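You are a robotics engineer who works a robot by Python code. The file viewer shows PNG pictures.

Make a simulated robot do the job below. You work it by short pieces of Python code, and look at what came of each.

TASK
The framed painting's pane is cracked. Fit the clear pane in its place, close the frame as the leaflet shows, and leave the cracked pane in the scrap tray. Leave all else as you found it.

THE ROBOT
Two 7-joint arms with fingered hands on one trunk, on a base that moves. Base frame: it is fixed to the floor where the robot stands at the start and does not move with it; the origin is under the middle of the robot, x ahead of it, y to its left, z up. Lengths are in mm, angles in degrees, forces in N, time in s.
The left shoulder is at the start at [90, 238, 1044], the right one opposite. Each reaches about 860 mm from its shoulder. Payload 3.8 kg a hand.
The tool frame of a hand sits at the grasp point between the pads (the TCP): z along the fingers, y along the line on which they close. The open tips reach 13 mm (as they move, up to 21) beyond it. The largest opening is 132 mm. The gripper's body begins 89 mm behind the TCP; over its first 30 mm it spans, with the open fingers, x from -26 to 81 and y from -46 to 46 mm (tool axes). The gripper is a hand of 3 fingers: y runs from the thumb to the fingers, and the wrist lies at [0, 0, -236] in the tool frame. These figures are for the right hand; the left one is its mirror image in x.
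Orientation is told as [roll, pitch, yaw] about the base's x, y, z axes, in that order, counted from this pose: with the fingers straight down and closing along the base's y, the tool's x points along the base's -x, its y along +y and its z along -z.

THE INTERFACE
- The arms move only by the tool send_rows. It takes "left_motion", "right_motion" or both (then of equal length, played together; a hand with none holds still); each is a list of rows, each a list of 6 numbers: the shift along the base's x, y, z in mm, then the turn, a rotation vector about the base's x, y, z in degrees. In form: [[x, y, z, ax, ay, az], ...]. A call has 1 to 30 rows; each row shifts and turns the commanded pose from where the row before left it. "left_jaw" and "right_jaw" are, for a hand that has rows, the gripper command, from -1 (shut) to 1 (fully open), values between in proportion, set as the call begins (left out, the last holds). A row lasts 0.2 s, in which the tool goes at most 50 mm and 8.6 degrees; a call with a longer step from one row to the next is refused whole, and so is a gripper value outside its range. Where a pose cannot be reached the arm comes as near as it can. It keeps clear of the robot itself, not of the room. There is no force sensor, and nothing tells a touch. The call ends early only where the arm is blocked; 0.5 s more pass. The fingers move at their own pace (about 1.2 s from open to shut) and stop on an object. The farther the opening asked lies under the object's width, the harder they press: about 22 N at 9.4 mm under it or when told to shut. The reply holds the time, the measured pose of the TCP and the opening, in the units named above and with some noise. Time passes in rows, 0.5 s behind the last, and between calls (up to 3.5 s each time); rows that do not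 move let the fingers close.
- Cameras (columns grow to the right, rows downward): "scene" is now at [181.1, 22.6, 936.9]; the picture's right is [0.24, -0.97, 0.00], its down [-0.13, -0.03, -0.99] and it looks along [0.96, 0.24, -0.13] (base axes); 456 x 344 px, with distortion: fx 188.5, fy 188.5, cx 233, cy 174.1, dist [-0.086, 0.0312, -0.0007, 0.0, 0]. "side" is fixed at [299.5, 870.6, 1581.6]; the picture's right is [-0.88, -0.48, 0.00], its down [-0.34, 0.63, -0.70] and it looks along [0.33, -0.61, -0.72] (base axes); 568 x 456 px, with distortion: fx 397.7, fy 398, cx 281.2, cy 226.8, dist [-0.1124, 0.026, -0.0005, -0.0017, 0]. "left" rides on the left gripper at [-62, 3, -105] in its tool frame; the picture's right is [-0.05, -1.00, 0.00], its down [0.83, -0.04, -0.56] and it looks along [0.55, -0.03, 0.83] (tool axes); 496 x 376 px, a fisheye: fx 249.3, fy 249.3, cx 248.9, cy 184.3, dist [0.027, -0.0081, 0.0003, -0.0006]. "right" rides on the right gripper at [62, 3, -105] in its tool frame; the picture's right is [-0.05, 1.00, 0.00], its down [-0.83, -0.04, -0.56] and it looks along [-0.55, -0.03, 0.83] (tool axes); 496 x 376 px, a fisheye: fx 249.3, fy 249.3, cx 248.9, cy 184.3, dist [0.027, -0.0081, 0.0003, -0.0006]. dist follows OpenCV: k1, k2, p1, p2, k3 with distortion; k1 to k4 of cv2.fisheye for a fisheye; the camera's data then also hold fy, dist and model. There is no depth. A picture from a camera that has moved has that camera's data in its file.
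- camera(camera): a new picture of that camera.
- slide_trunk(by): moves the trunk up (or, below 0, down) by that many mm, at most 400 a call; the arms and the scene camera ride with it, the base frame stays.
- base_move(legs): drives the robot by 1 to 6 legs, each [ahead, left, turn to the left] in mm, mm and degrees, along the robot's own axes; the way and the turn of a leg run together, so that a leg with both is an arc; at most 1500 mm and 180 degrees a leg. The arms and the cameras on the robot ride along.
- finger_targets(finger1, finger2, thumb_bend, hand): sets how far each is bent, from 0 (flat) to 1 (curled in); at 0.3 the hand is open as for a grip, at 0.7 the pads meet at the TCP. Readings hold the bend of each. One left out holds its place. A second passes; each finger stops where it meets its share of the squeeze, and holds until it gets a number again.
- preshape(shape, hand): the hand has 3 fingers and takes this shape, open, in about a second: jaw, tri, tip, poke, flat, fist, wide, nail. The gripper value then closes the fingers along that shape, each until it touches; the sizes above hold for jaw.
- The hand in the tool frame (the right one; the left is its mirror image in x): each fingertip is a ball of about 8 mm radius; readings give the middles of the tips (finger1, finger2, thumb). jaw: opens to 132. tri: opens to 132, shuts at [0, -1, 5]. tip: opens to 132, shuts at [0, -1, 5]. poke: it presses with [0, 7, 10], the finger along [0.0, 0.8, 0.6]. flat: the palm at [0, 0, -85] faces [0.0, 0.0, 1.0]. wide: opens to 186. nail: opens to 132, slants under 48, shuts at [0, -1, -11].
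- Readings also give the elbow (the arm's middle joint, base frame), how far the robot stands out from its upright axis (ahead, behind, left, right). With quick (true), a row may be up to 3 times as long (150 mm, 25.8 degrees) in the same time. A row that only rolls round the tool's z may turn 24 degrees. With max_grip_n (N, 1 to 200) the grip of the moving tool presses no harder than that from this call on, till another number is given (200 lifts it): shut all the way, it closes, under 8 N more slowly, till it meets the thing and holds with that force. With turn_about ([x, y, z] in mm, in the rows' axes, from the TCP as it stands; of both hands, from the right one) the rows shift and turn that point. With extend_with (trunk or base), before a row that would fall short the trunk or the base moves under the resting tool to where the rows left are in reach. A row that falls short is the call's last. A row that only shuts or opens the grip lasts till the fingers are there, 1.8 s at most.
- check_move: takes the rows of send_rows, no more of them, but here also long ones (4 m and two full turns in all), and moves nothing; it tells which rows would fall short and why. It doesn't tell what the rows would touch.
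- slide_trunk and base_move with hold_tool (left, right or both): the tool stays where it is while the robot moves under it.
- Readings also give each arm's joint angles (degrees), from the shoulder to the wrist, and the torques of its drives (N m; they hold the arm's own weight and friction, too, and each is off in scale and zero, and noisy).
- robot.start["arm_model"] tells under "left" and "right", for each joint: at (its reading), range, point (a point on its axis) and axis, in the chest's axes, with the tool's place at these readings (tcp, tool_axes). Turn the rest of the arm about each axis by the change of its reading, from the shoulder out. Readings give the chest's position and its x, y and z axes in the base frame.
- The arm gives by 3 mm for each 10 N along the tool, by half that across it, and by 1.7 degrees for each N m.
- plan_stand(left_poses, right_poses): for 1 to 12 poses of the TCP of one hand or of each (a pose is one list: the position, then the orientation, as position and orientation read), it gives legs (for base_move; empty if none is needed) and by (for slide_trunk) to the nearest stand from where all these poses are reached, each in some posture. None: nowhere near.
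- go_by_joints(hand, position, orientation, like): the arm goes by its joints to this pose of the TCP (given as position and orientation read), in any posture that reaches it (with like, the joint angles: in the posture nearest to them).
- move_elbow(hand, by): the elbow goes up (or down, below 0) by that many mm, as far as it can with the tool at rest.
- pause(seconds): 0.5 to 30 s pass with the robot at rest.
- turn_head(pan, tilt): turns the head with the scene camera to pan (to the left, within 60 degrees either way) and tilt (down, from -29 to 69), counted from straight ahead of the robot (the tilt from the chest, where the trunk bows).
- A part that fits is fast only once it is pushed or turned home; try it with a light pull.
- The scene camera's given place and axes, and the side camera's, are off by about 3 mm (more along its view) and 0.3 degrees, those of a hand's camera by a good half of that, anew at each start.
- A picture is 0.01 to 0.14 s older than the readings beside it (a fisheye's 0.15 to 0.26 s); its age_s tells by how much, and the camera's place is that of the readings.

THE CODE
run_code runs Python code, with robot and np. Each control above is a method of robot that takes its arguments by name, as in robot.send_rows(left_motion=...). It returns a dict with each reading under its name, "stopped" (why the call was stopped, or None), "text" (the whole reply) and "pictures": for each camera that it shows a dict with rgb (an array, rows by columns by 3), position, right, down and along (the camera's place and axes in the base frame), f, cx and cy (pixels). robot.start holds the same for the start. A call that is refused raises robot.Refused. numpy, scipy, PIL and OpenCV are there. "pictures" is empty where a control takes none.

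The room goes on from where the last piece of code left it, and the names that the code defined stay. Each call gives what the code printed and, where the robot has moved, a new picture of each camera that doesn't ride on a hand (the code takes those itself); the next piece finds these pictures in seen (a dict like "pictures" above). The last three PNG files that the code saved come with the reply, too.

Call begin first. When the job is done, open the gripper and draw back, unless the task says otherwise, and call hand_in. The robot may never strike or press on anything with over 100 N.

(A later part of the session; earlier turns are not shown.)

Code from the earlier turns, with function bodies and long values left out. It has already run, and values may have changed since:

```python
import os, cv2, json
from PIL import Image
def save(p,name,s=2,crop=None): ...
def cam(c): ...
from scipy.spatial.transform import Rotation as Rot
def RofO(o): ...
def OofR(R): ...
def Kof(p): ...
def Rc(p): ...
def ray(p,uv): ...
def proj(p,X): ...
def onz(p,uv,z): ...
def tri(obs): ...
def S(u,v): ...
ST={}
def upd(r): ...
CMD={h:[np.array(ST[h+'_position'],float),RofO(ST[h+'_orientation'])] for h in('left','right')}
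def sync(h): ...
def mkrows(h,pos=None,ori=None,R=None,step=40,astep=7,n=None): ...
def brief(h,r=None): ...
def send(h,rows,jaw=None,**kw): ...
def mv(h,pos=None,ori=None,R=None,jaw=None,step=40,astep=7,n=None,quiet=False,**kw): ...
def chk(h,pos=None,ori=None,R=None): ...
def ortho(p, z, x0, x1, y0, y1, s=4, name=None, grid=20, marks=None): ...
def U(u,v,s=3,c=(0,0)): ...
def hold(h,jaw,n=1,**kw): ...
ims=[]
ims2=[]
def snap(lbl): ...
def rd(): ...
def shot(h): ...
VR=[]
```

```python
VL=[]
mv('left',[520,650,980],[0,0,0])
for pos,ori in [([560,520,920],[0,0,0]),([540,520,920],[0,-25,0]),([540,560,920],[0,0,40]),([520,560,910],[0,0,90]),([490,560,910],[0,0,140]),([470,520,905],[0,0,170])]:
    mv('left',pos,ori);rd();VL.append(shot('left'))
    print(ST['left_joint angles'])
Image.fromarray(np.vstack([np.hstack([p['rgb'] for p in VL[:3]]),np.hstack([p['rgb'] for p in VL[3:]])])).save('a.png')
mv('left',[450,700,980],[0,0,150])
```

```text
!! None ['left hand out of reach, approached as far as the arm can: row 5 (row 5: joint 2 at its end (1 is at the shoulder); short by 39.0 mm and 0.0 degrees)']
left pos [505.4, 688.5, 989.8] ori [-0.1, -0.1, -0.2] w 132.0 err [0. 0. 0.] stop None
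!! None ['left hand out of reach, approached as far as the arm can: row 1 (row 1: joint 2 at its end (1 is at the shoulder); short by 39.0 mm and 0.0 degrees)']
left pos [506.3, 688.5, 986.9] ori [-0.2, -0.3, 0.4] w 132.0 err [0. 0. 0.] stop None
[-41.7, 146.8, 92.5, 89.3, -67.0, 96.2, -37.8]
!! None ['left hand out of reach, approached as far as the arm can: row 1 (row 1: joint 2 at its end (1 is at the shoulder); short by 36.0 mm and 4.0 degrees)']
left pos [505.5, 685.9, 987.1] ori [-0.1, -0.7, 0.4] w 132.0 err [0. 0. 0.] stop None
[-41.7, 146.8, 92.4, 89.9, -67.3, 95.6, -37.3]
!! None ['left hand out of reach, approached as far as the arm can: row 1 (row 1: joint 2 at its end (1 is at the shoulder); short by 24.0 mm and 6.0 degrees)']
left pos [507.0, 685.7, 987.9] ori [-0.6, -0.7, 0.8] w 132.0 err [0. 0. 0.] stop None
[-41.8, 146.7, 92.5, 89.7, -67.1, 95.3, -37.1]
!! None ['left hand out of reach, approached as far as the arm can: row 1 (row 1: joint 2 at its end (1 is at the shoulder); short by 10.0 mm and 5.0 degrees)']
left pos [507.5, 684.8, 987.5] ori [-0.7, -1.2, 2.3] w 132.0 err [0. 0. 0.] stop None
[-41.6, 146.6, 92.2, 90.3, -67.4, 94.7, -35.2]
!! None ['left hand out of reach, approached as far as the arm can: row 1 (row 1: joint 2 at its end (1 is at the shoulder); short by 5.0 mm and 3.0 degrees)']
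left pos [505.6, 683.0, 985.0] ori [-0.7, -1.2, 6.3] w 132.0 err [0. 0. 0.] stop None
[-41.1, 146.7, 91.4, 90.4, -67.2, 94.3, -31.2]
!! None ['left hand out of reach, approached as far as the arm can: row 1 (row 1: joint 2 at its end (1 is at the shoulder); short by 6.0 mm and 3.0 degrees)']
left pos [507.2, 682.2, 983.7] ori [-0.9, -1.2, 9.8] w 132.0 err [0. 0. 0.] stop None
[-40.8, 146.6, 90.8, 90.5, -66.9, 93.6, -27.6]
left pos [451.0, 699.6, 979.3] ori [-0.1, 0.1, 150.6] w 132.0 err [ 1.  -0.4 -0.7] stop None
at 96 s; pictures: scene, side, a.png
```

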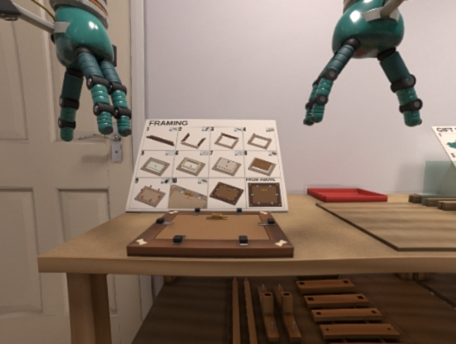

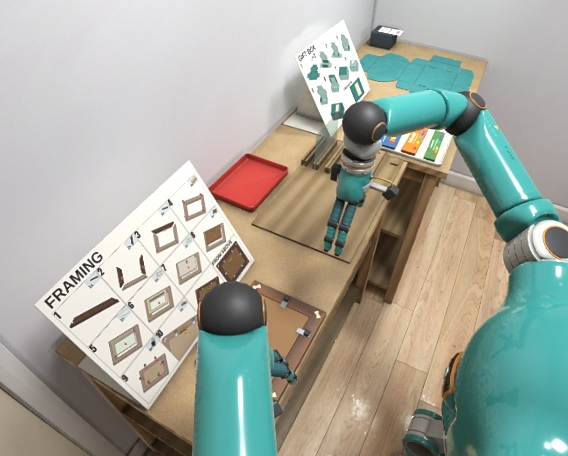

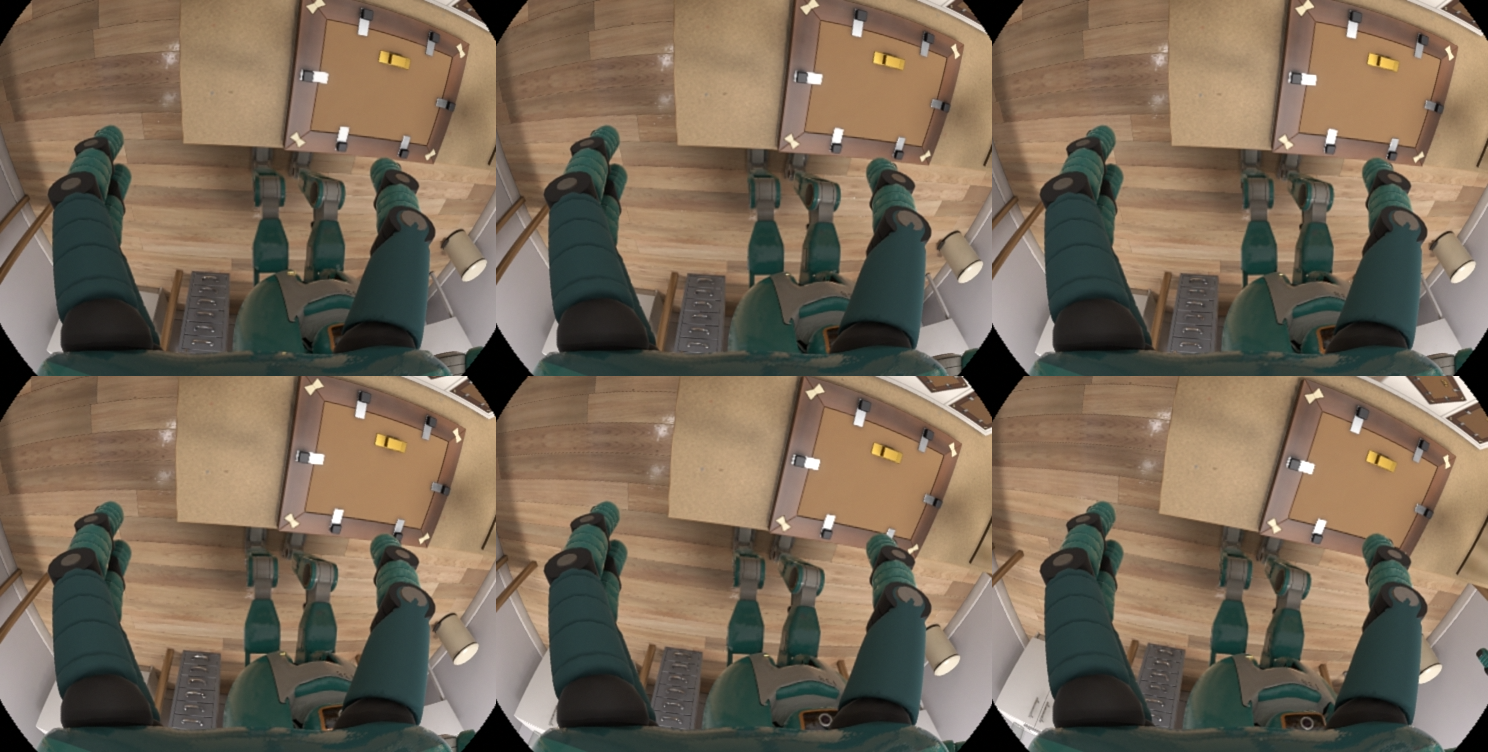

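```python
from scipy.optimize import least_squares
class Short(Exception): pass
def mv(h,pos=None,ori=None,R=None,jaw=None,step=40,astep=7,n=None,quiet=False,**kw):
    rows,p1,Rb=mkrows(h,pos,ori,R,step,astep,n)
    for i in range(0,len(rows),30):
        r=send(h,rows[i:i+30],jaw,**kw)
        if r['stopped'] or 'short' in r['text']:
            print('!!',r['stopped'],[l for l in r['text'].split('\n') if 'short' in l or 'block' in l or 'stop' in l]); sync(h); brief(h); raise Short()
    CMD[h]=[p1,Rb]
    if not quiet: brief(h)
    return r
AM=robot.start['arm_model']
def rotm(a,t):
    a=np.array(a,float);a/=np.linalg.norm(a);K=np.array([[0,-a[2],a[1]],[a[2],0,-a[0]],[-a[1],a[0],0]])
    return np.eye(3)+np.sin(t)*K+(1-np.cos(t))*K@K
def fk(h,q,chest=None):
    m=AM[h];R=np.eye(3);t=np.zeros(3);pts=[]
    for i in range(7):
        p=np.array(m['point'][i]);pts.append(R@p+t)
        Ri=rotm(m['axis'][i],np.radians(q[i]-m['at'][i]));t=t+R@(p-Ri@p);R=R@Ri
    cp,ca=chest or (np.array(ST['chest position']),np.array(ST['chest axes']).T)
    return cp+ca@(R@np.array(m['tcp'])+t),ca@R@np.array(m['tool_axes']).T,[cp+ca@p for p in pts]
for h in('left','right'):
    P,R,pts=fk(h,ST[h+'_joint angles']);print(P,ST[h+'_position'],OofR(R),ST[h+'_orientation'],pts[3],ST[h+'_elbow'])
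def ik(h,pos,R,q0,chest=None,w=0.02):
    rg=np.array(AM[h]['range']);mid=rg.mean(1);half=(rg[:,1]-rg[:,0])/2
    def f(q):
        P,Rr,_=fk(h,q,chest)
        return np.r_[P-pos,3*Rot.from_matrix(Rr@R.T).as_rotvec(degrees=True),w*50*((q-mid)/half)**3]
    s=least_squares(f,np.clip(q0,rg[:,0]+1,rg[:,1]-1),bounds=(rg[:,0],rg[:,1]),max_nfev=60)
    return s.x,np.linalg.norm(s.fun[:6]),np.min(np.minimum(s.x-rg[:,0],rg[:,1]-s.x))
def postures(h,pos,R,chest=None,n=14):
    rg=np.array(AM[h]['range']);out=[];rs=np.random.RandomState(0)
    for i in range(n):
        q,e,m=ik(h,np.array(pos,float),R,rs.uniform(rg[:,0],rg[:,1]),chest)
        if e<2 and not any(np.abs(q-o[0]).max()<15 for o in out): out.append((q,m))
    for q,m in out: print(h,q,'margin %.0f'%m,'elbow',fk(h,q,chest)[2][3])
    return out
print(ST['left_joint angles'])
postures('left',[520,600,900],RofO([0,0,150]));
```

```text
[449.2 698.8 979.3] [451.0, 699.6, 979.3] [ -0.2   0.1 150.6] [-0.1, 0.1, 150.6] [ 261.4  931.8 1205.7] [260.2, 933.7, 1204.0]
[ 449.7  303.3 1000.5] [450.3, 303.0, 1002.2] [-0.1 -0.1  0.1] [-0.1, -0.1, 0.1] [ 309.4   48.4 1168.2] [309.0, 49.1, 1167.1]
[-28.2, 139.5, 77.7, 104.3, -60.2, 89.0, 116.8]
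left [131.   58.9 -88.8  98.2 -72.7  84.5 126.1] margin 31 elbow [ 373.8  860.2 1156.1]
left [127.2  58.7 -83.4  98.2 104.8 -87.6 -53. ] margin 27 elbow [ 377.4  862.9 1140.9]
left [ 163.9  -23.   139.5   97.4 -109.2  -80.5 -151.6] margin 0 elbow [ 254.1  469.2 1176. ]
at 96 s; pictures: none, as the robot has not moved
```

```python
def gj(h,pos,ori=None,like=None,R=None):
    if R is not None: ori=OofR(R)
    a=dict(hand=h,position=[float(x) for x in pos],orientation=[float(x) for x in ori])
    if like is not None:a['like']=[float(x) for x in like]
    r=upd(robot.go_by_joints(**a))
    CMD[h]=[np.array(pos,float),RofO(ori)]
    brief(h);print(ST[h+'_joint angles'],[l for l in r['text'].split('\n') if 'short' in l or 'block' in l])
    if r['stopped']: sync(h); raise Short()
    return r
gj('left',[420,680,1000],[0,0,150],[128,60,-83,98,104,-88,-53])
VL=VL[:1]
for pos,ori in [([470,520,905],[0,0,180]),([480,570,910],[0,0,150]),([520,560,910],[0,0,100]),([540,560,920],[0,0,60]),([520,520,930],[0,-25,180]),([480,490,910],[0,0,210])]:
    mv('left',pos,ori);rd();VL.append(shot('left'))
    print(ST['left_joint angles'])
Image.fromarray(np.vstack([np.hstack([p['rgb'] for p in VL[1:4]]),np.hstack([p['rgb'] for p in VL[4:]])])).save('a.png')
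mv('left',[450,700,980],[0,0,180])
```

```text
left pos [420.9, 680.6, 1001.0] ori [-0.3, 0.1, 150.2] w 132.0 err [0.9 0.6 1. ] stop None
[136.9, 79.7, -77.5, 117.8, 117.8, -97.0, -49.5] []
left pos [471.6, 519.1, 905.6] ori [0.1, 0.1, -180.0] w 132.0 err [ 1.6 -0.9  0.6] stop None
[133.4, 49.1, -86.4, 101.5, 108.0, -83.9, -10.2]
left pos [480.9, 570.1, 910.0] ori [0.1, 0.2, 150.0] w 132.0 err [0.9 0.1 0. ] stop None
[129.6, 57.1, -83.3, 105.0, 106.4, -86.4, -44.3]
left pos [521.0, 559.4, 911.0] ori [0.2, 0.1, 99.9] w 132.0 err [ 1.  -0.6  1. ] stop None
[127.7, 52.5, -80.8, 94.2, 104.8, -89.8, -100.2]
left pos [539.3, 562.0, 920.6] ori [-0.1, 0.2, 59.8] w 132.0 err [-0.7  2.   0.6] stop None
[127.1, 51.0, -77.4, 88.8, 103.6, -93.5, -143.3]
left pos [521.3, 521.3, 931.7] ori [-0.1, -24.9, 179.8] w 132.0 err [1.3 1.3 1.7] stop None
[132.0, 35.2, -89.4, 58.0, 128.0, -105.3, -37.3]
left pos [479.1, 490.9, 912.3] ori [0.3, -0.1, -149.7] w 132.0 err [-0.9  0.9  2.3] stop None
[142.6, 44.4, -96.3, 95.9, 115.5, -77.8, 16.3]
left pos [451.7, 699.9, 981.7] ori [0.1, 0.1, 180.0] w 132.0 err [ 1.7 -0.1  1.7] stop None
at 121 s; pictures: scene, side, a.png
```

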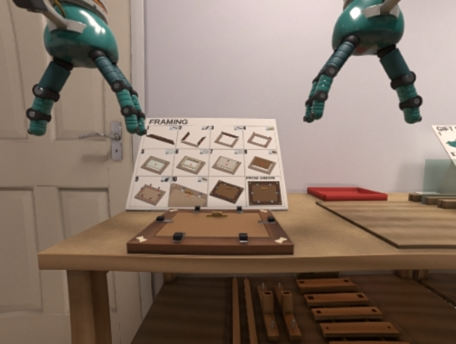

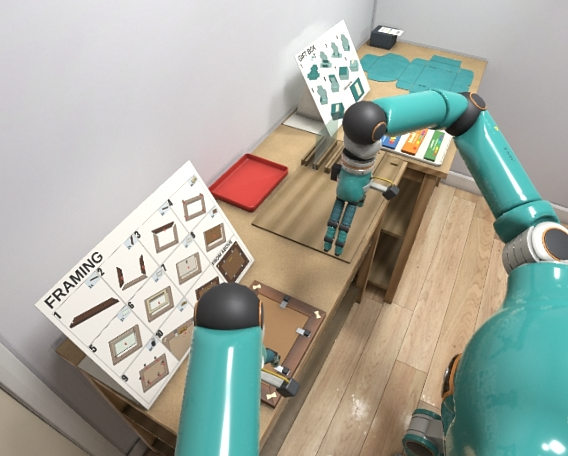

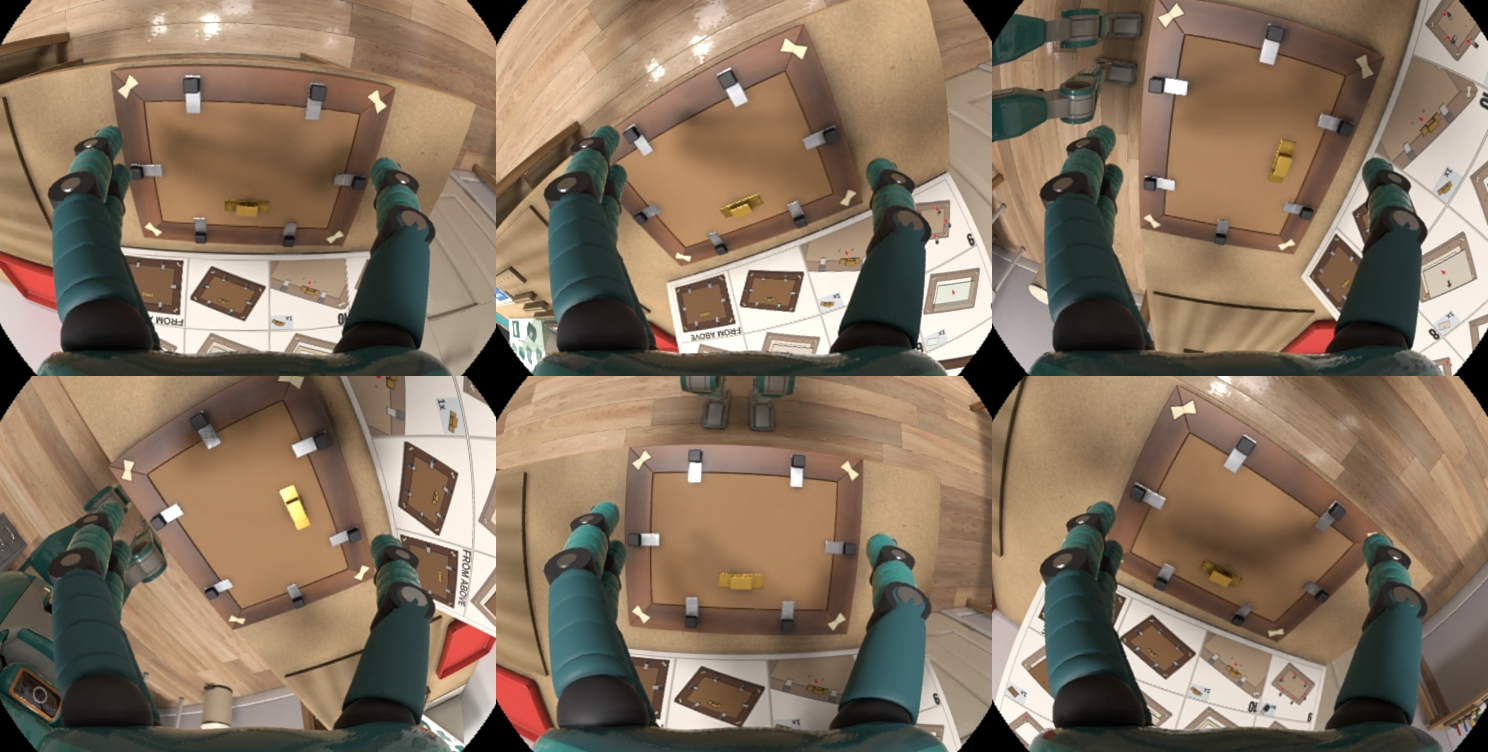

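```python
from scipy import ndimage as ndi
KEY0=np.array([[447,416,816.],[447,625,816],[607,624,816],[606,415,816]])
def findkey(p,X,win=20,s=4):
    im=ortho(p,X[2],X[0]-win,X[0]+win,X[1]-win,X[1]+win,s,grid=0).astype(float)
    uv=proj(p,X)[0]
    if not(12<uv[0]<p['rgb'].shape[1]-12 and 12<uv[1]<p['rgb'].shape[0]-12): return None
    g=im[...,1]; n=g.shape[0]; c=g[n//2-8*s:n//2+8*s,n//2-8*s:n//2+8*s]
    hi=np.percentile(c,92);lo=np.percentile(c,10)
    if hi-lo<30: return None
    lab,k=ndi.label(g>(hi+lo)/2)
    best=None
    for i in range(1,k+1):
        m=lab==i;a=m.sum()/s/s
        if 110<a<230:
            v,u=ndi.center_of_mass(m)
            if m[0].any() or m[-1].any() or m[:,0].any() or m[:,-1].any(): continue
            if (im[...,0][m]<im[...,1][m]*0.9).mean()>0.02: continue
            best=np.array([X[0]+win-(v+.5)/s,X[1]+win-(u+.5)/s,X[2]]),a
    return best
OBS=[]
for p in VR+VL:
    row=[]
    for k in range(4):
        b=findkey(p,KEY0[k])
        if b is not None: OBS.append((p,k,proj(p,b[0])[0]));row.append('%d:(%.1f %.1f a%.0f)'%(k,b[0][0],b[0][1],b[1]))
    print(p['hand'],p['to'],*row)
def corr(p,c):
    q=dict(p);R=Rc(p).T
    q['position']=np.array(p['position'])+R@c[:3]
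    R2=R@Rot.from_rotvec(c[3:6],degrees=True).as_matrix()
    q['right'],q['down'],q['along']=R2.T
    return q
def res(x):
    K=x[:12].reshape(4,3);C={'right':x[12:18],'left':x[18:24]}
    r=[(proj(corr(p,C[p['hand']]),K[k])[0]-uv)/0.5 for p,k,uv in OBS]
    return np.r_[np.ravel(r),x[12:15]/2,x[15:18]/.2,x[18:21]/2,x[21:24]/.2]
s=least_squares(res,np.r_[KEY0.ravel(),np.zeros(12)])
np.set_printoptions(precision=2,suppress=True)
print(s.x[:12].reshape(4,3),s.x[12:18],s.x[18:],np.std(s.fun[:-12])*.5)
print((s.fun[:-12]*.5).reshape(-1,2).T)
```

```text
right [ 0.  -0.1  0.1] 0:(445.8 417.4 a148) 1:(445.5 624.8 a151) 2:(602.7 624.9 a164) 3:(603.0 417.4 a159)
right [ 0.1 25.1  0.1] 0:(445.6 415.3 a143) 1:(445.5 624.2 a153) 2:(604.2 624.4 a154) 3:(604.1 415.2 a154)
right [ 0.2 -0.1 30.1] 0:(448.4 416.2 a143) 2:(605.6 623.8 a154) 3:(606.0 416.2 a155)
right [ 0.3  0.  79.7] 0:(449.7 414.1 a140) 1:(449.7 620.6 a158) 2:(606.7 620.5 a160) 3:(607.2 414.4 a149)
right [  0.1   0.2 -29.9] 1:(445.5 626.0 a143) 3:(601.8 420.9 a152)
right [  0.1 -14.9  -0.2] 0:(446.1 416.5 a148) 2:(601.8 622.2 a164) 3:(601.5 416.6 a158)
left [-0.2 -0.3  0.4] 0:(450.5 415.8 a151) 1:(451.6 623.9 a141) 3:(608.5 414.4 a157)
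left [  -0.1    0.  -179.9] 0:(449.0 417.0 a151) 1:(450.1 625.6 a154) 2:(608.2 624.6 a170) 3:(607.2 415.9 a164)
left [  0.    0.1 150.2] 1:(449.7 625.9 a149) 2:(607.2 625.3 a162) 3:(606.2 417.9 a170)
left [ 0.   0.1 99.9] 0:(450.0 418.8 a156) 1:(451.5 626.5 a140) 2:(609.4 625.9 a151) 3:(608.0 418.1 a161)
left [-0.1  0.1 59.8] 0:(451.2 418.3 a153) 1:(452.1 625.0 a145) 3:(608.8 417.3 a157)
left [ -0.1 -25.  179.7] 0:(448.6 416.4 a144) 1:(449.8 624.2 a154) 2:(607.5 623.6 a156) 3:(606.7 415.6 a156)
left [   0.2   -0.1 -150.1] 0:(449.3 416.3 a142) 2:(607.6 621.9 a163)
[[451.12 417.54 817.45]
 [450.15 624.13 815.92]
 [607.68 624.71 816.39]
 [607.85 418.05 817.15]] [ 0.46  3.47  2.06 -0.09  0.04 -0.18] [-0.91  0.19  1.07 -0.23  0.22 -0.41] 0.6299002853252551
[[-0.38 -1.08 -0.84 -0.09  0.69  0.43  0.31  0.94 -0.69 -0.56 -0.5  -0.52
  -0.33 -0.74 -0.67  0.84  0.08  1.23  0.82  1.17  0.01 -0.11 -0.12  0.17
  -0.36 -0.03  0.73 -0.3  -0.23 -0.22 -0.15 -1.12 -0.49 -0.52 -0.49 -0.94
  -0.49  0.45  0.85  0.73  0.91  0.9   1.14]
 [ 1.02  0.6   0.63  0.4   0.11  0.5   0.33  0.32 -1.67 -0.94 -1.29 -0.89
  -0.64 -0.29 -0.98  0.89  1.4   0.45  0.03  0.31  0.26  0.14  0.37  0.13
  -0.72 -0.46 -0.3  -0.08  0.43  0.16  0.3   0.12  0.07  0.09  0.23 -0.62
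   0.21 -0.34 -0.22 -0.03  0.04  0.27  0.34]]
at 121 s; pictures: none, as the robot has not moved
```

```python
for p in VR+VL:
    Rt=RofO(p['to']);print(p['hand'],Rt.T@(p['position']-p['tp']),Rt.T@p['along'],Rt.T@p['right'])
CAL={}
for h in('right','left'):
    O=[o for o in OBS if o[0]['hand']==h]
    def res(x):
        K=x[:12].reshape(4,3)
        r=[(proj(corr(p,x[12:18]),K[k])[0]-uv)/0.4 for p,k,uv in O]
        return np.r_[np.ravel(r),x[12:15]/2,x[15:18]/.2,(K[:,2]-K[:,2].mean())/.2]
    s=least_squares(res,np.r_[KEY0.ravel(),np.zeros(6)])
    cov=np.linalg.inv(s.jac.T@s.jac)
    print(h,s.x[:12].reshape(4,3),s.x[12:],np.std(s.fun[:-10])*.4,np.sqrt(np.diag(cov))[9:])
    CAL[h]=s.x[12:]
```

```text
right [  62.91    3.61 -105.31] [-0.55 -0.03  0.83] [-0.05  1.    0.  ]
right [  64.38    2.41 -104.45] [-0.56 -0.03  0.83] [-0.05  1.    0.  ]
right [  61.21    3.13 -105.3 ] [-0.56 -0.03  0.83] [-0.05  1.   -0.  ]
right [  61.65    3.68 -105.38] [-0.55 -0.03  0.83] [-0.05  1.    0.  ]
right [  63.05    1.28 -103.68] [-0.56 -0.03  0.83] [-0.05  1.   -0.  ]
right [  61.42    0.78 -104.82] [-0.56 -0.02  0.83] [-0.05  1.   -0.  ]
left [ -60.47    1.01 -105.89] [ 0.56 -0.03  0.83] [-0.05 -1.    0.  ]
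left [ -60.71    4.41 -104.51] [ 0.55 -0.03  0.83] [-0.05 -1.    0.  ]
left [ -61.42    3.71 -103.61] [ 0.56 -0.03  0.83] [-0.05 -1.    0.  ]
left [ -61.68    1.99 -103.81] [ 0.56 -0.02  0.83] [-0.05 -1.    0.  ]
left [ -59.48    0.88 -104.11] [ 0.56 -0.03  0.83] [-0.05 -1.    0.  ]
left [ -61.17    5.18 -103.56] [ 0.56 -0.03  0.83] [-0.05 -1.    0.  ]
left [ -61.16    5.09 -103.28] [ 0.55 -0.03  0.83] [-0.05 -1.    0.  ]
right [[451.24 418.35 816.38]
 [448.79 623.74 816.3 ]
 [605.37 625.24 816.32]
 [606.96 419.79 816.37]] [ 0.19  1.97  3.59 -0.22  0.33 -0.41] 0.530774320410662 [0.59 0.66 0.52 0.56 0.59 1.27 0.11 0.13 0.16]
left [[451.17 416.28 816.56]
 [450.51 624.17 816.53]
 [608.57 624.84 816.4 ]
 [609.03 416.57 816.53]] [-0.94  0.94  0.16 -0.15  0.22 -0.4 ] 0.3328168839428336 [0.41 0.49 0.62 0.45 0.56 0.73 0.1  0.1  0.09]
at 121 s; pictures: none, as the robot has not moved
```

```python
cm=[([470,520,900],[0,0,0]),([520,520,930],[0,25,0]),([480,460,910],[0,0,30]),([520,480,910],[0,0,80]),([480,560,910],[0,0,-30]),([430,520,880],[0,-15,0]),(VL[0]['tp'],VL[0]['to']),([470,520,905],[0,0,180]),([480,570,910],[0,0,150]),([520,560,910],[0,0,100]),([540,560,920],[0,0,60]),([520,520,930],[0,-25,180]),([480,490,910],[0,0,210])]
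for p,c in zip(VR+VL,cm): p['cp']=np.array(c[0],float);p['co']=np.array(c[1],float)
MOUNT={}
for h,V in(('right',VR),('left',VL)):
    t=np.mean([RofO(p['to']).T@(p['position']-p['tp']) for p in V],0)
    Rm=Rot.from_matrix([RofO(p['to']).T@Rc(p).T for p in V]).mean().as_matrix();MOUNT[h]=(t,Rm)
def viatool(p,P,R):
    q=dict(p);t,Rm=MOUNT[p['hand']];q['position']=P+R@t;q['right'],q['down'],q['along']=(R@Rm).T;return q
for nm,f in(('given',lambda p:p),('read',lambda p:viatool(p,p['tp'],RofO(p['to']))),('cmd',lambda p:viatool(p,p['cp'],RofO(p['co']))),('readpos,cmdori',lambda p:viatool(p,p['tp'],RofO(p['co'])))):
  for h in('right','left'):
    O=[(f(p),k,uv) for p,k,uv in OBS if p['hand']==h]
    def res(x):
        K=x[:12].reshape(4,3)
        r=[(proj(corr(p,x[12:18]),K[k])[0]-uv)/0.4 for p,k,uv in O]
        return np.r_[np.ravel(r),x[12:15]/2,x[15:18]/.2,(K[:,2]-K[:,2].mean())/.2]
    s=least_squares(res,np.r_[KEY0.ravel(),np.zeros(6)])
    print(nm,h,s.x[:12].reshape(4,3).mean(0),s.x[12:],round(np.std(s.fun[:-10])*.4,2))
for i in range(3):
    q=cam('right');print(q['position'],q['along']*100,ST['right_position'])
```

```text
given right [528.09 521.78 816.34] [ 0.19  1.97  3.59 -0.22  0.33 -0.41] 0.53
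given left [529.82 520.47 816.5 ] [-0.94  0.94  0.16 -0.15  0.22 -0.4 ] 0.33
read right [529.33 521.35 814.8 ] [ 0.65  2.67  1.29 -0.11  0.08 -0.04] 0.28
read left [529.18 521.79 815.99] [-0.26 -0.27  1.01 -0.16  0.03  0.36] 0.48
cmd right [529.82 520.78 815.62] [ 2.82  4.3   2.   -0.12 -0.24  0.27] 0.48
cmd left [529.04 521.11 814.81] [-0.91  0.44  0.77 -0.14  0.15  0.17] 0.63
readpos,cmdori right [529.57 521.29 814.89] [ 1.33  2.82  0.87 -0.1  -0.05  0.1 ] 0.35
readpos,cmdori left [529.24 521.83 815.97] [-0.94 -0.59  1.42 -0.24  0.22  0.3 ] 0.51
[ 386.5  305.2 1105.7] [ 55.6   -2.88 -83.07] [450.1, 302.8, 1002.3]
[ 386.5  305.2 1105.7] [ 55.6   -2.88 -83.07] [450.1, 302.8, 1002.3]
[ 386.5  305.2 1105.7] [ 55.6   -2.88 -83.07] [450.1, 302.8, 1002.3]
at 121 s; pictures: none, as the robot has not moved
```

```python
def fuse(p):
    a=viatool(p,p['tp'],RofO(p['to']));q=dict(p)
    q['position']=(a['position']+p['position'])/2
    q['right'],q['down'],q['along']=Rot.from_matrix([Rc(a).T,Rc(p).T]).mean().as_matrix().T
    return q
O=[(fuse(p),k,uv) for p,k,uv in OBS]
def res(x):
    K=x[:12].reshape(4,3);C={'right':x[12:18],'left':x[18:24]}
    r=[(proj(corr(p,C[p['hand']]),K[k])[0]-uv)/0.4 for p,k,uv in O]
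    return np.r_[np.ravel(r),x[12:15]/2,x[15:18]/.2,x[18:21]/2,x[21:24]/.2,(K[:,2]-K[:,2].mean())/.2]
s=least_squares(res,np.r_[KEY0.ravel(),np.zeros(12)])
KEY=s.x[:12].reshape(4,3);CAL={'right':s.x[12:18],'left':s.x[18:]}
print(KEY,CAL,np.std(s.fun[:-16])*.4)
def cal(p): return corr(fuse(p),CAL[p['hand']])
def look(h,wait=True):
    if wait: rd()
    return cal(shot(h))
ZF=KEY[:,2].mean();print(ZF,KEY.mean(0))
ortho(cal(VL[5]),ZF,410,650,370,680,4,'a')
save(VR[5],'b',5,(130,70,360,240))
save(VR[3],'c',5,(160,20,380,260))
```

```text
[[450.42 417.95 816.02]
 [450.7  624.89 815.84]
 [608.16 624.67 815.97]
 [607.59 417.69 816.01]] {'right': array([ 0.89,  2.93,  2.34, -0.13, -0.  ,  0.11]), 'left': array([-0.92, -0.14,  1.37, -0.19,  0.21, -0.12])} 0.3885190139903507
815.9586395199551 [529.22 521.3  815.96]
at 121 s; pictures: a.png, b.png, c.png
```

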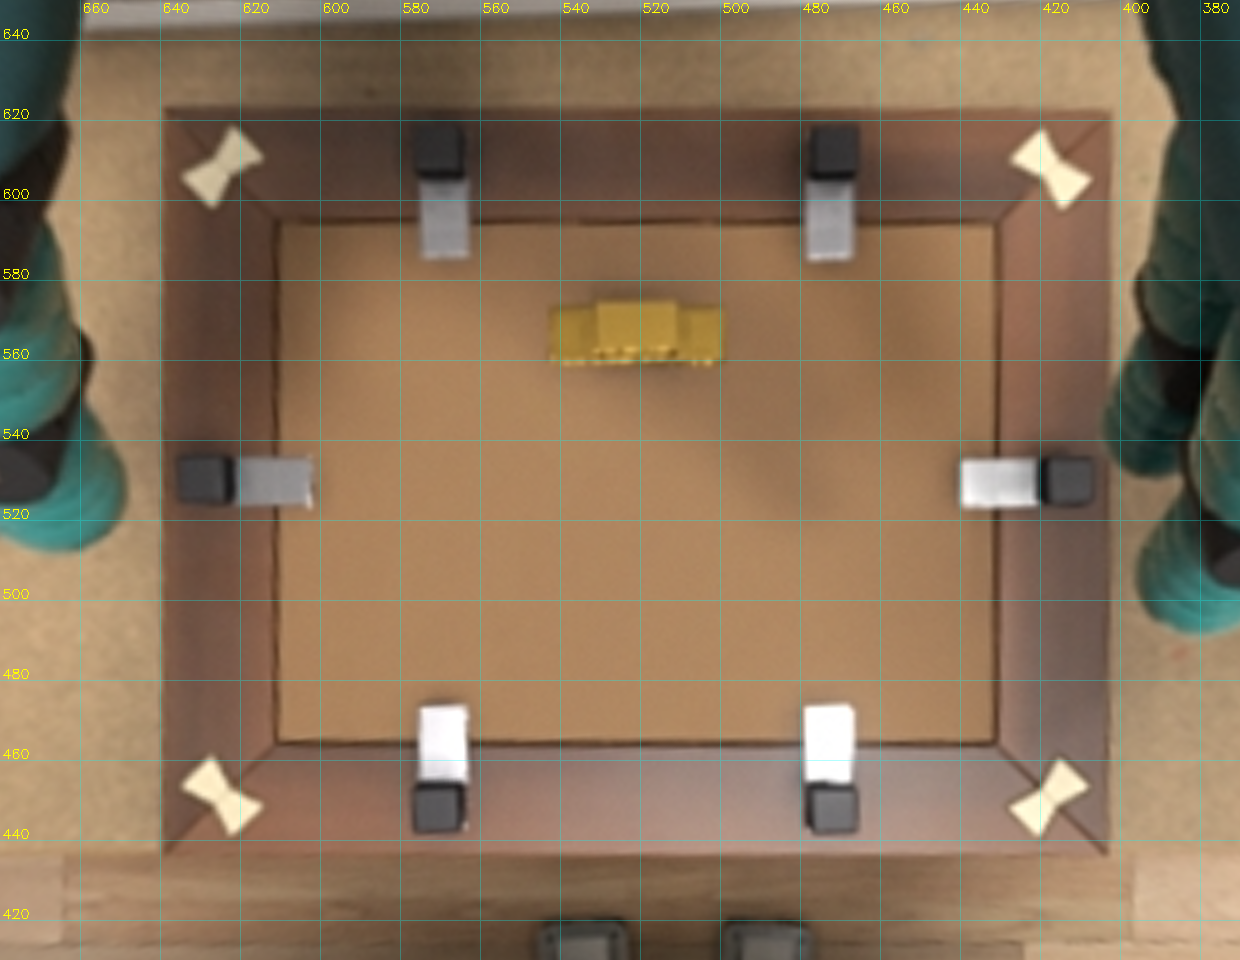

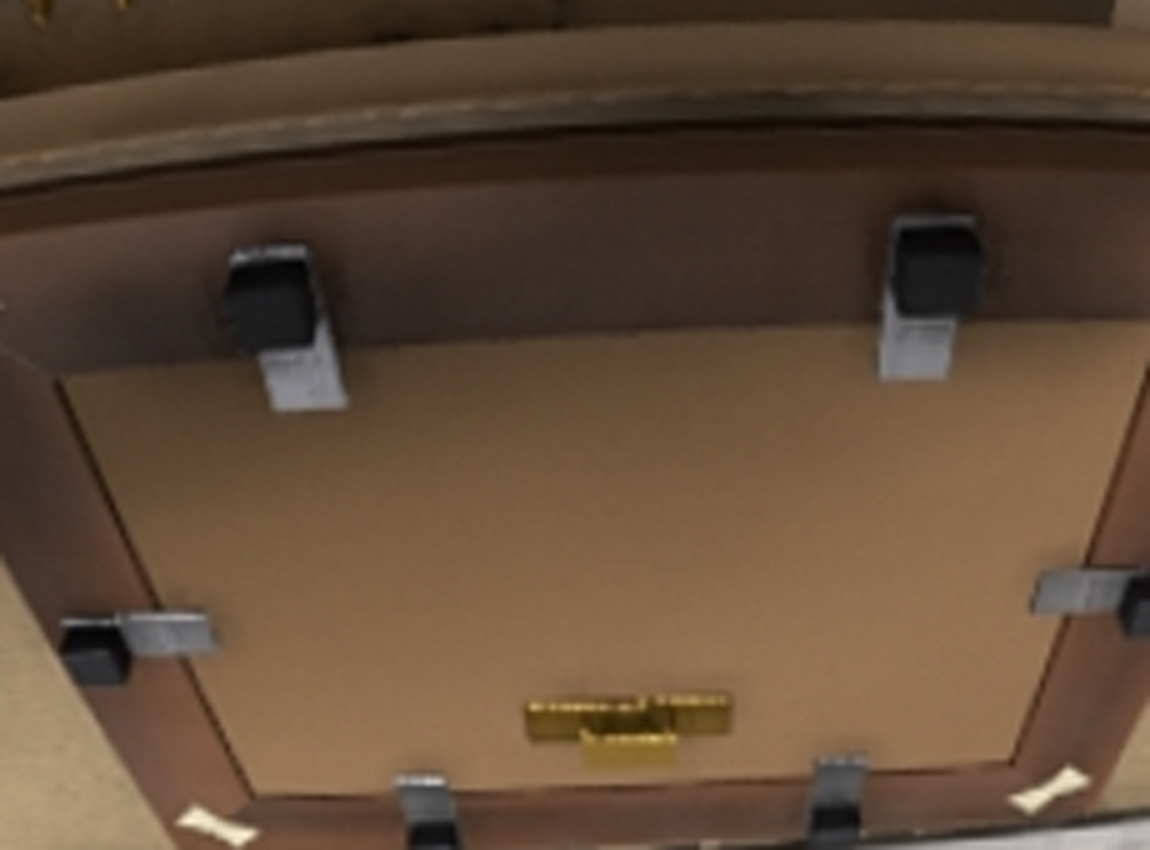

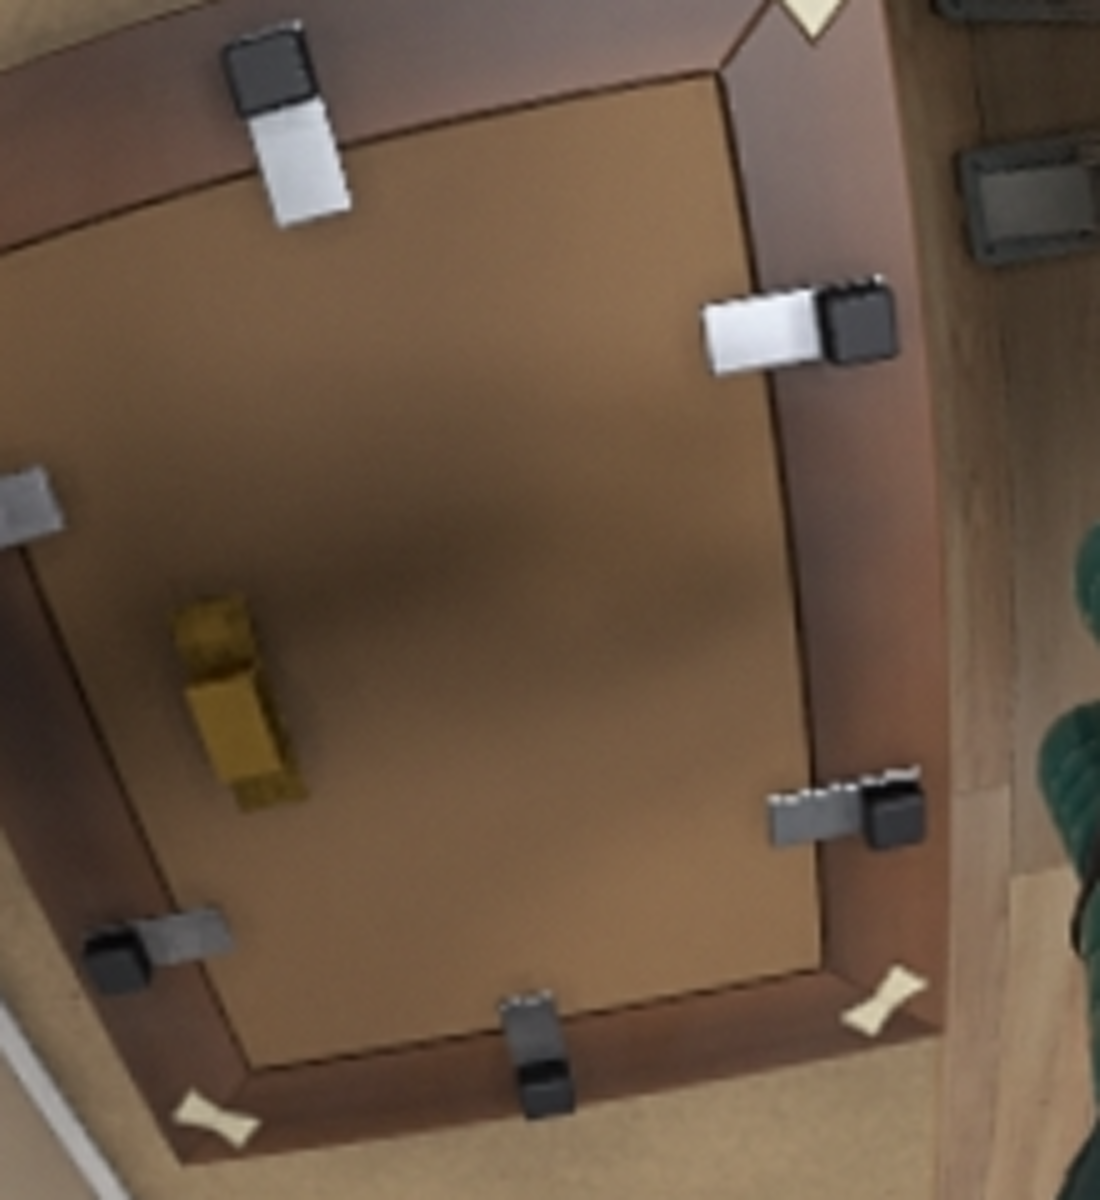

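```python
a=cal(VR[5]);b=cal(VR[3]);c=cal(VL[5])
def OP(p,z,x1,y1,u,v,s=4): return proj(p,[x1-v/s,y1-u/s,z])[0]
A=lambda u,v:(a,U(u,v,5,(130,70)));B=lambda u,v:(b,U(u,v,5,(160,20)));C=lambda u,v:(c,OP(c,ZF,650,680,u,v))
print('knob NR',tri([A(270,320),B(861,327),C(833,809)]))
print('knob NL',tri([A(941,286),B(894,821),C(437,808)]))
print('knob R',tri([A(92,666),B(268,72),C(1068,480)]))
print('hanger top',tri([A(630,752),B(235,728),C(637,325)]))
print('tab NR',tri([A(310,408),B(705,340),C(829,706)]))
def onplane(p,uv,P0,n):
    d=ray(p,uv);o=np.array(p['position'],float);n=np.array(n,float)
    return o+d*(((np.array(P0)-o)@n)/(d@n))[:,None]
print('frame face',onplane(a,[U(600,178,5,(130,70)),U(600,135,5,(130,70)),U(600,127,5,(130,70))],[436.3,0,0],[1,0,0]))
for z in(798,800,802):
    print(z,onz(a,[U(600,94,5,(130,70)),U(600,127,5,(130,70))],z),onz(b,[U(948,900,5,(160,20))],z),onz(c,[OP(c,ZF,650,680,100,856)],z))
mv('right',[350,420,860],[0,-50,0])
d=look('right');save(d,'a',3)
print(ST['right_joint angles'])
```

```text
knob NR (array([449.68, 473.41, 825.11]), [0.5, 0.5, 0.5])
knob NL (array([450.07, 568.87, 824.65]), [0.2, 0.3, 0.2])
knob R (array([528.74, 416.66, 824.85]), [1.0, 0.6, 0.5])
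hanger top (array([565.93, 520.79, 824.45]), [0.3, 0.6, 0.7])
tab NR (array([473.37, 473.09, 817.44]), [0.5, 0.5, 0.4])
frame face [[436.3  521.07 814.78]
 [436.3  521.33 802.23]
 [436.3  521.38 799.72]]
798 [[431.61 521.66 798.  ]
 [437.23 521.37 798.  ]] [[429.33 615.16 798.  ]] [[430.35 665.65 798.  ]]
800 [[430.6  521.67 800.  ]
 [436.15 521.38 800.  ]] [[430.03 613.4  800.  ]] [[430.98 664.46 800.  ]]
802 [[429.59 521.68 802.  ]
 [435.07 521.4  802.  ]] [[430.73 611.65 802.  ]] [[431.61 663.28 802.  ]]
!! None ['right hand out of reach, approached as far as the arm can: row 5 (row 5: joint 4, 6 at its end (1 is at the shoulder); short by 25.0 mm and 6.0 degrees)']
right pos [399.9, 362.6, 929.9] ori [0.2, -25.2, -0.3] w 131.4 err [0. 0. 0.] stop None
Traceback (most recent call last):
  File "code21", line 16, in <module>
    mv('right',[350,420,860],[0,-50,0])
    ~~^^^^^^^^^^^^^^^^^^^^^^^^^^^^^^^^^
  File "code15", line 9, in mv
    print('!!',r['stopped'],[l for l in r['text'].split('\n') if 'short' in l or 'block' in l or 'stop' in l]); sync(h); brief(h); raise Short()
                                                                                                                                   ^^^^^^^^^^^^^
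Short
at 124 s; pictures: scene, side
```

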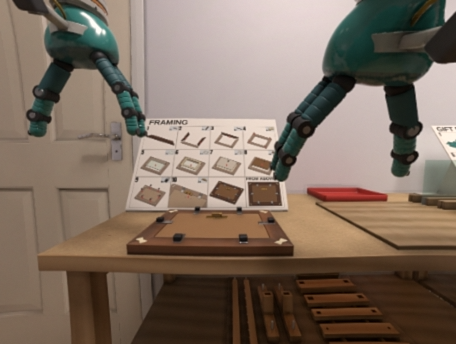

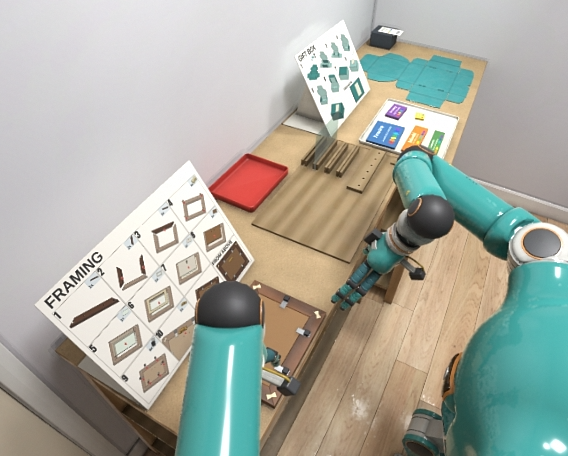

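```python
FC=KEY.mean(0)
mv('right',[450,440,900],[0,0,0],jaw=-0.55)
mv('right',[450,473.3,850],[0,0,0])
hold('right',-0.55,3)
print(ST['right_fingertips'],ST['right_width'])
d=look('right');brief('right')
def tipsW(h):
    return np.array(ST[h+'_position'])+np.array(ST[h+'_fingertips'])@RofO(ST[h+'_orientation']).T
def draw(p,name,s=4,crop=None,pts=[],balls=[],lines=[]):
    im=p['rgb'];c=crop or (0,0,im.shape[1],im.shape[0])
    im=cv2.resize(im[c[1]:c[3],c[0]:c[2]],None,fx=s,fy=s,interpolation=cv2.INTER_CUBIC)
    T=lambda X:(proj(p,X)-c[:2]+.5)*s-.5
    for X in pts:
        u=T(X)[0];cv2.drawMarker(im,(int(round(u[0])),int(round(u[1]))),(255,0,0),cv2.MARKER_CROSS,10,1)
    for X in balls:
        dv=np.array(X)-p['position'];e1=np.cross(dv,p['down']);e1/=np.linalg.norm(e1);e2=np.cross(dv,e1);e2/=np.linalg.norm(e2)
        t=np.linspace(0,2*np.pi,40)[:,None]
        cv2.polylines(im,[np.round(T(X+8*(np.cos(t)*e1+np.sin(t)*e2))).astype(np.int32)],True,(255,255,0),1)
    for L in lines:
        L=np.array(L,float);P=np.vstack([np.linspace(L[i],L[i+1],12) for i in range(len(L)-1)])
        cv2.polylines(im,[np.round(T(P)).astype(np.int32)],False,(255,0,255),1)
    if name: Image.fromarray(im).save(name+'.png')
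    return im
def sq(x,y,z,a=6,b=6): return [[x-a,y-b,z],[x+a,y-b,z],[x+a,y+b,z],[x-a,y+b,z],[x-a,y-b,z]]
draw(d,'a',5,(150,70,360,240),balls=tipsW('right'),lines=[sq(450.2,473.3,825)]);
```

```text
right pos [447.5, 440.1, 899.8] ori [0.0, 0.3, 0.2] w 71.2 err [-2.5  0.1 -0.2] stop None
right pos [449.5, 472.5, 847.7] ori [0.0, 0.2, 0.1] w 31.8 err [-0.5 -0.8 -2.3] stop None
[[11.6, 23.2, 5.0], [-12.0, 22.8, 5.3], [-0.3, -24.9, 3.9]] 29.2
right pos [449.4, 472.5, 847.9] ori [0.1, 0.0, 0.2] w 29.2 err [-0.6 -0.8 -2.1] stop None
at 127 s; pictures: scene, side, a.png
```

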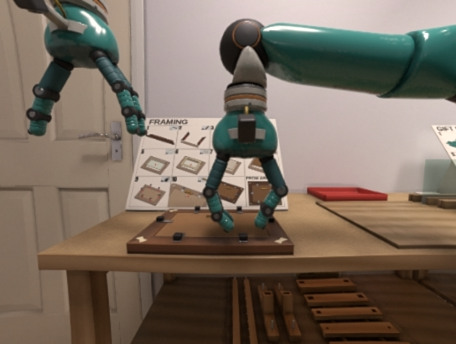

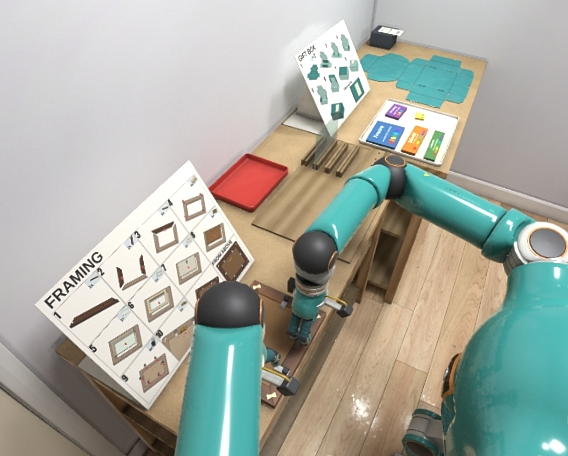

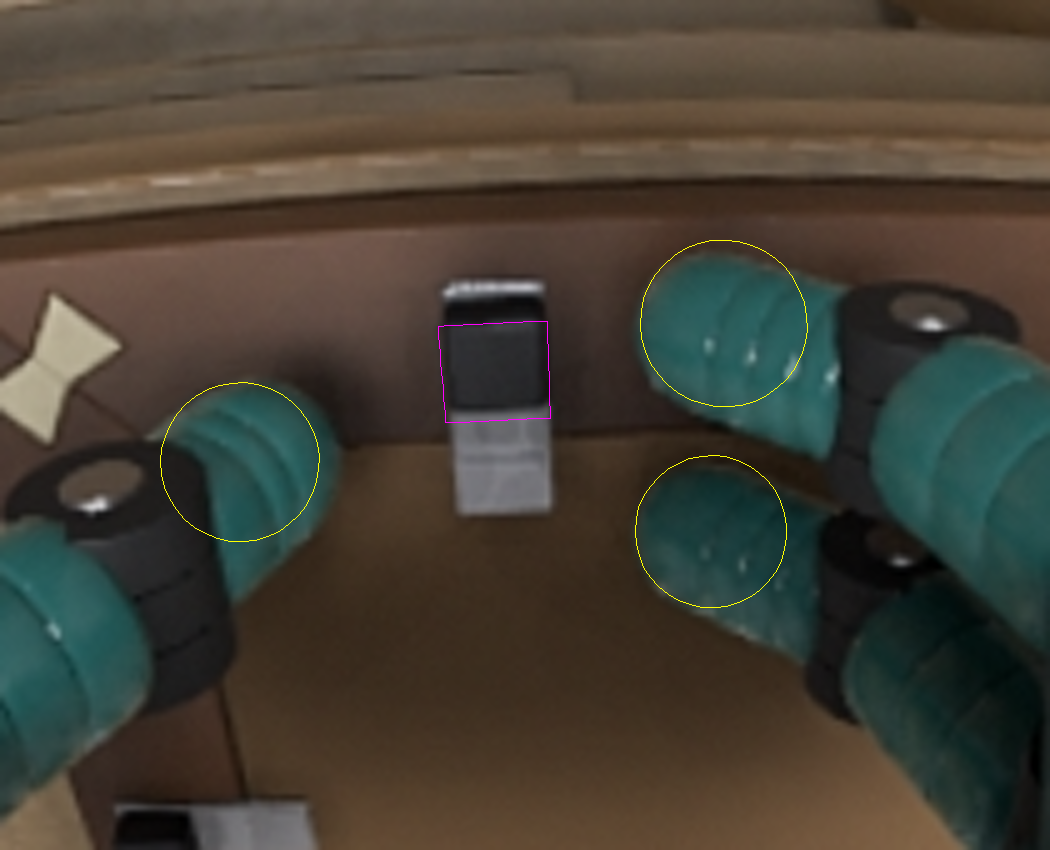

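```python
def jac(h):
    q=np.array(ST[h+'_joint angles'],float);P,R,_=fk(h,q);J=np.zeros((6,7))
    for i in range(7):
        d=q.copy();d[i]+=0.01;P2,R2,_=fk(h,d)
        J[:3,i]=(P2-P)/1000/np.radians(.01);J[3:,i]=Rot.from_matrix(R2@R.T).as_rotvec()/np.radians(.01)
    return J
def tq(h): return np.array(ST[h+'_joint torques'])
def force(h,t0):
    # force that the hand exerts
    return np.linalg.lstsq(jac(h)[:3].T,tq(h)-t0,rcond=None)[0]
t0=None
for z in [840,836,834,833,832,831,830]:
    mv('right',[450.3,473.6,z],quiet=True)
    if t0 is None:t0=tq('right')
    print(z,ST['right_position'],fk('right',ST['right_joint angles'])[0],force('right',t0),np.array(ST['right_fingertips'])[:,2],tq('right'))
```

```text
840 [450.4, 472.9, 838.9] [451.01 472.81 838.74] [0. 0. 0.] [5.  5.3 3.9] [14.02  4.12  5.92 -0.23 -0.12  0.09  0.05]
836 [451.3, 472.7, 834.6] [451.71 472.05 834.33] [-0.3   1.13 -0.27] [5.  5.3 3.9] [14.05  3.43  6.02 -0.23 -0.07  0.09  0.  ]
834 [451.3, 472.8, 832.1] [451.37 472.86 833.42] [-0.23  1.28 -0.23] [5.  5.3 3.9] [14.13  3.35  6.04 -0.3  -0.06  0.07  0.  ]
833 [451.8, 472.4, 831.8] [450.91 472.77 832.19] [-0.22  1.17  0.06] [5.  5.3 3.9] [14.21  3.43  6.13 -0.29 -0.07  0.06  0.  ]
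832 [451.1, 474.4, 830.8] [451.66 473.94 831.37] [ 0.26  1.16 -0.22] [5.  5.3 3.9] [14.16  3.52  6.1  -0.53 -0.08  0.04  0.02]
831 [450.0, 474.3, 830.4] [450.3  473.93 830.81] [-0.85 -0.36  0.57] [5.  5.3 3.9] [14.1   4.06  5.92 -0.04  0.11  0.    0.02]
830 [449.9, 473.8, 830.4] [450.48 473.01 830.43] [-0.79 -0.98 -1.35] [5.  5.3 3.9] [13.03  4.23  5.48 -0.02  0.01 -0.16 -0.05]
at 130 s; pictures: scene, side
```

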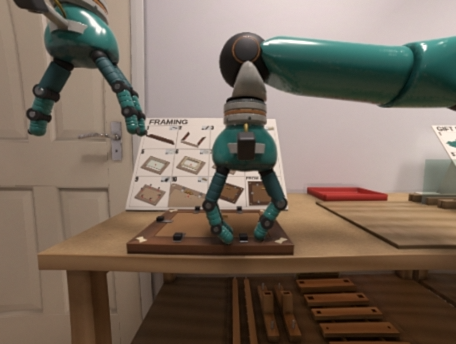

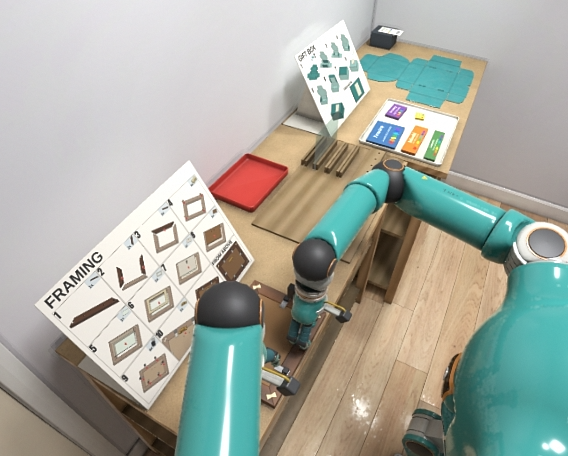

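```python
def zero(n): return [[0.]*6]*n
send('right',zero(1),-1,max_grip_n=12); hold('right',-1,3)
brief('right');print(ST['right_fingertips'],force('right',t0))
d=look('right');i1=draw(d,None,3,(60,20,440,280))
def keys(p,pred=None):
    out={}
    for k in range(4):
        b=findkey(p,(KEY if pred is None else pred)[k])
        if b is not None: out[k]=b[0][:2].round(1)
    return out
print(keys(d))
mv('right',ori=[0,0,5],n=4)
print(ST['right_fingertips'],tq('right'))
d=look('right');i2=draw(d,None,3,(60,20,440,280));print(keys(d))
Image.fromarray(np.vstack([i1,i2])).save('a.png')
```

```text
right pos [449.7, 472.2, 829.1] ori [0.1, 0.0, 0.2] w 5.6 err [-0.6 -1.4 -0.9] stop None
[[12.1, 10.0, 5.2], [-12.2, 8.8, 5.2], [-0.4, -11.4, 4.1]] [-0.66  0.65 -1.4 ]
{0: array([449.2, 418. ]), 1: array([449.5, 623.9]), 3: array([605.2, 417.7])}
right pos [450.0, 472.4, 829.0] ori [0.2, -0.2, 5.1] w 5.6 err [-0.3 -1.2 -1. ] stop None
[[12.1, 10.0, 5.2], [-12.2, 8.8, 5.2], [-0.1, -10.1, 2.8]] [12.86  3.84  5.5  -0.02  0.03  0.1  -0.08]
{0: array([450.1, 417.9]), 1: array([450.3, 624.6]), 3: array([606.8, 417.6])}
at 134 s; pictures: scene, side, a.png
```

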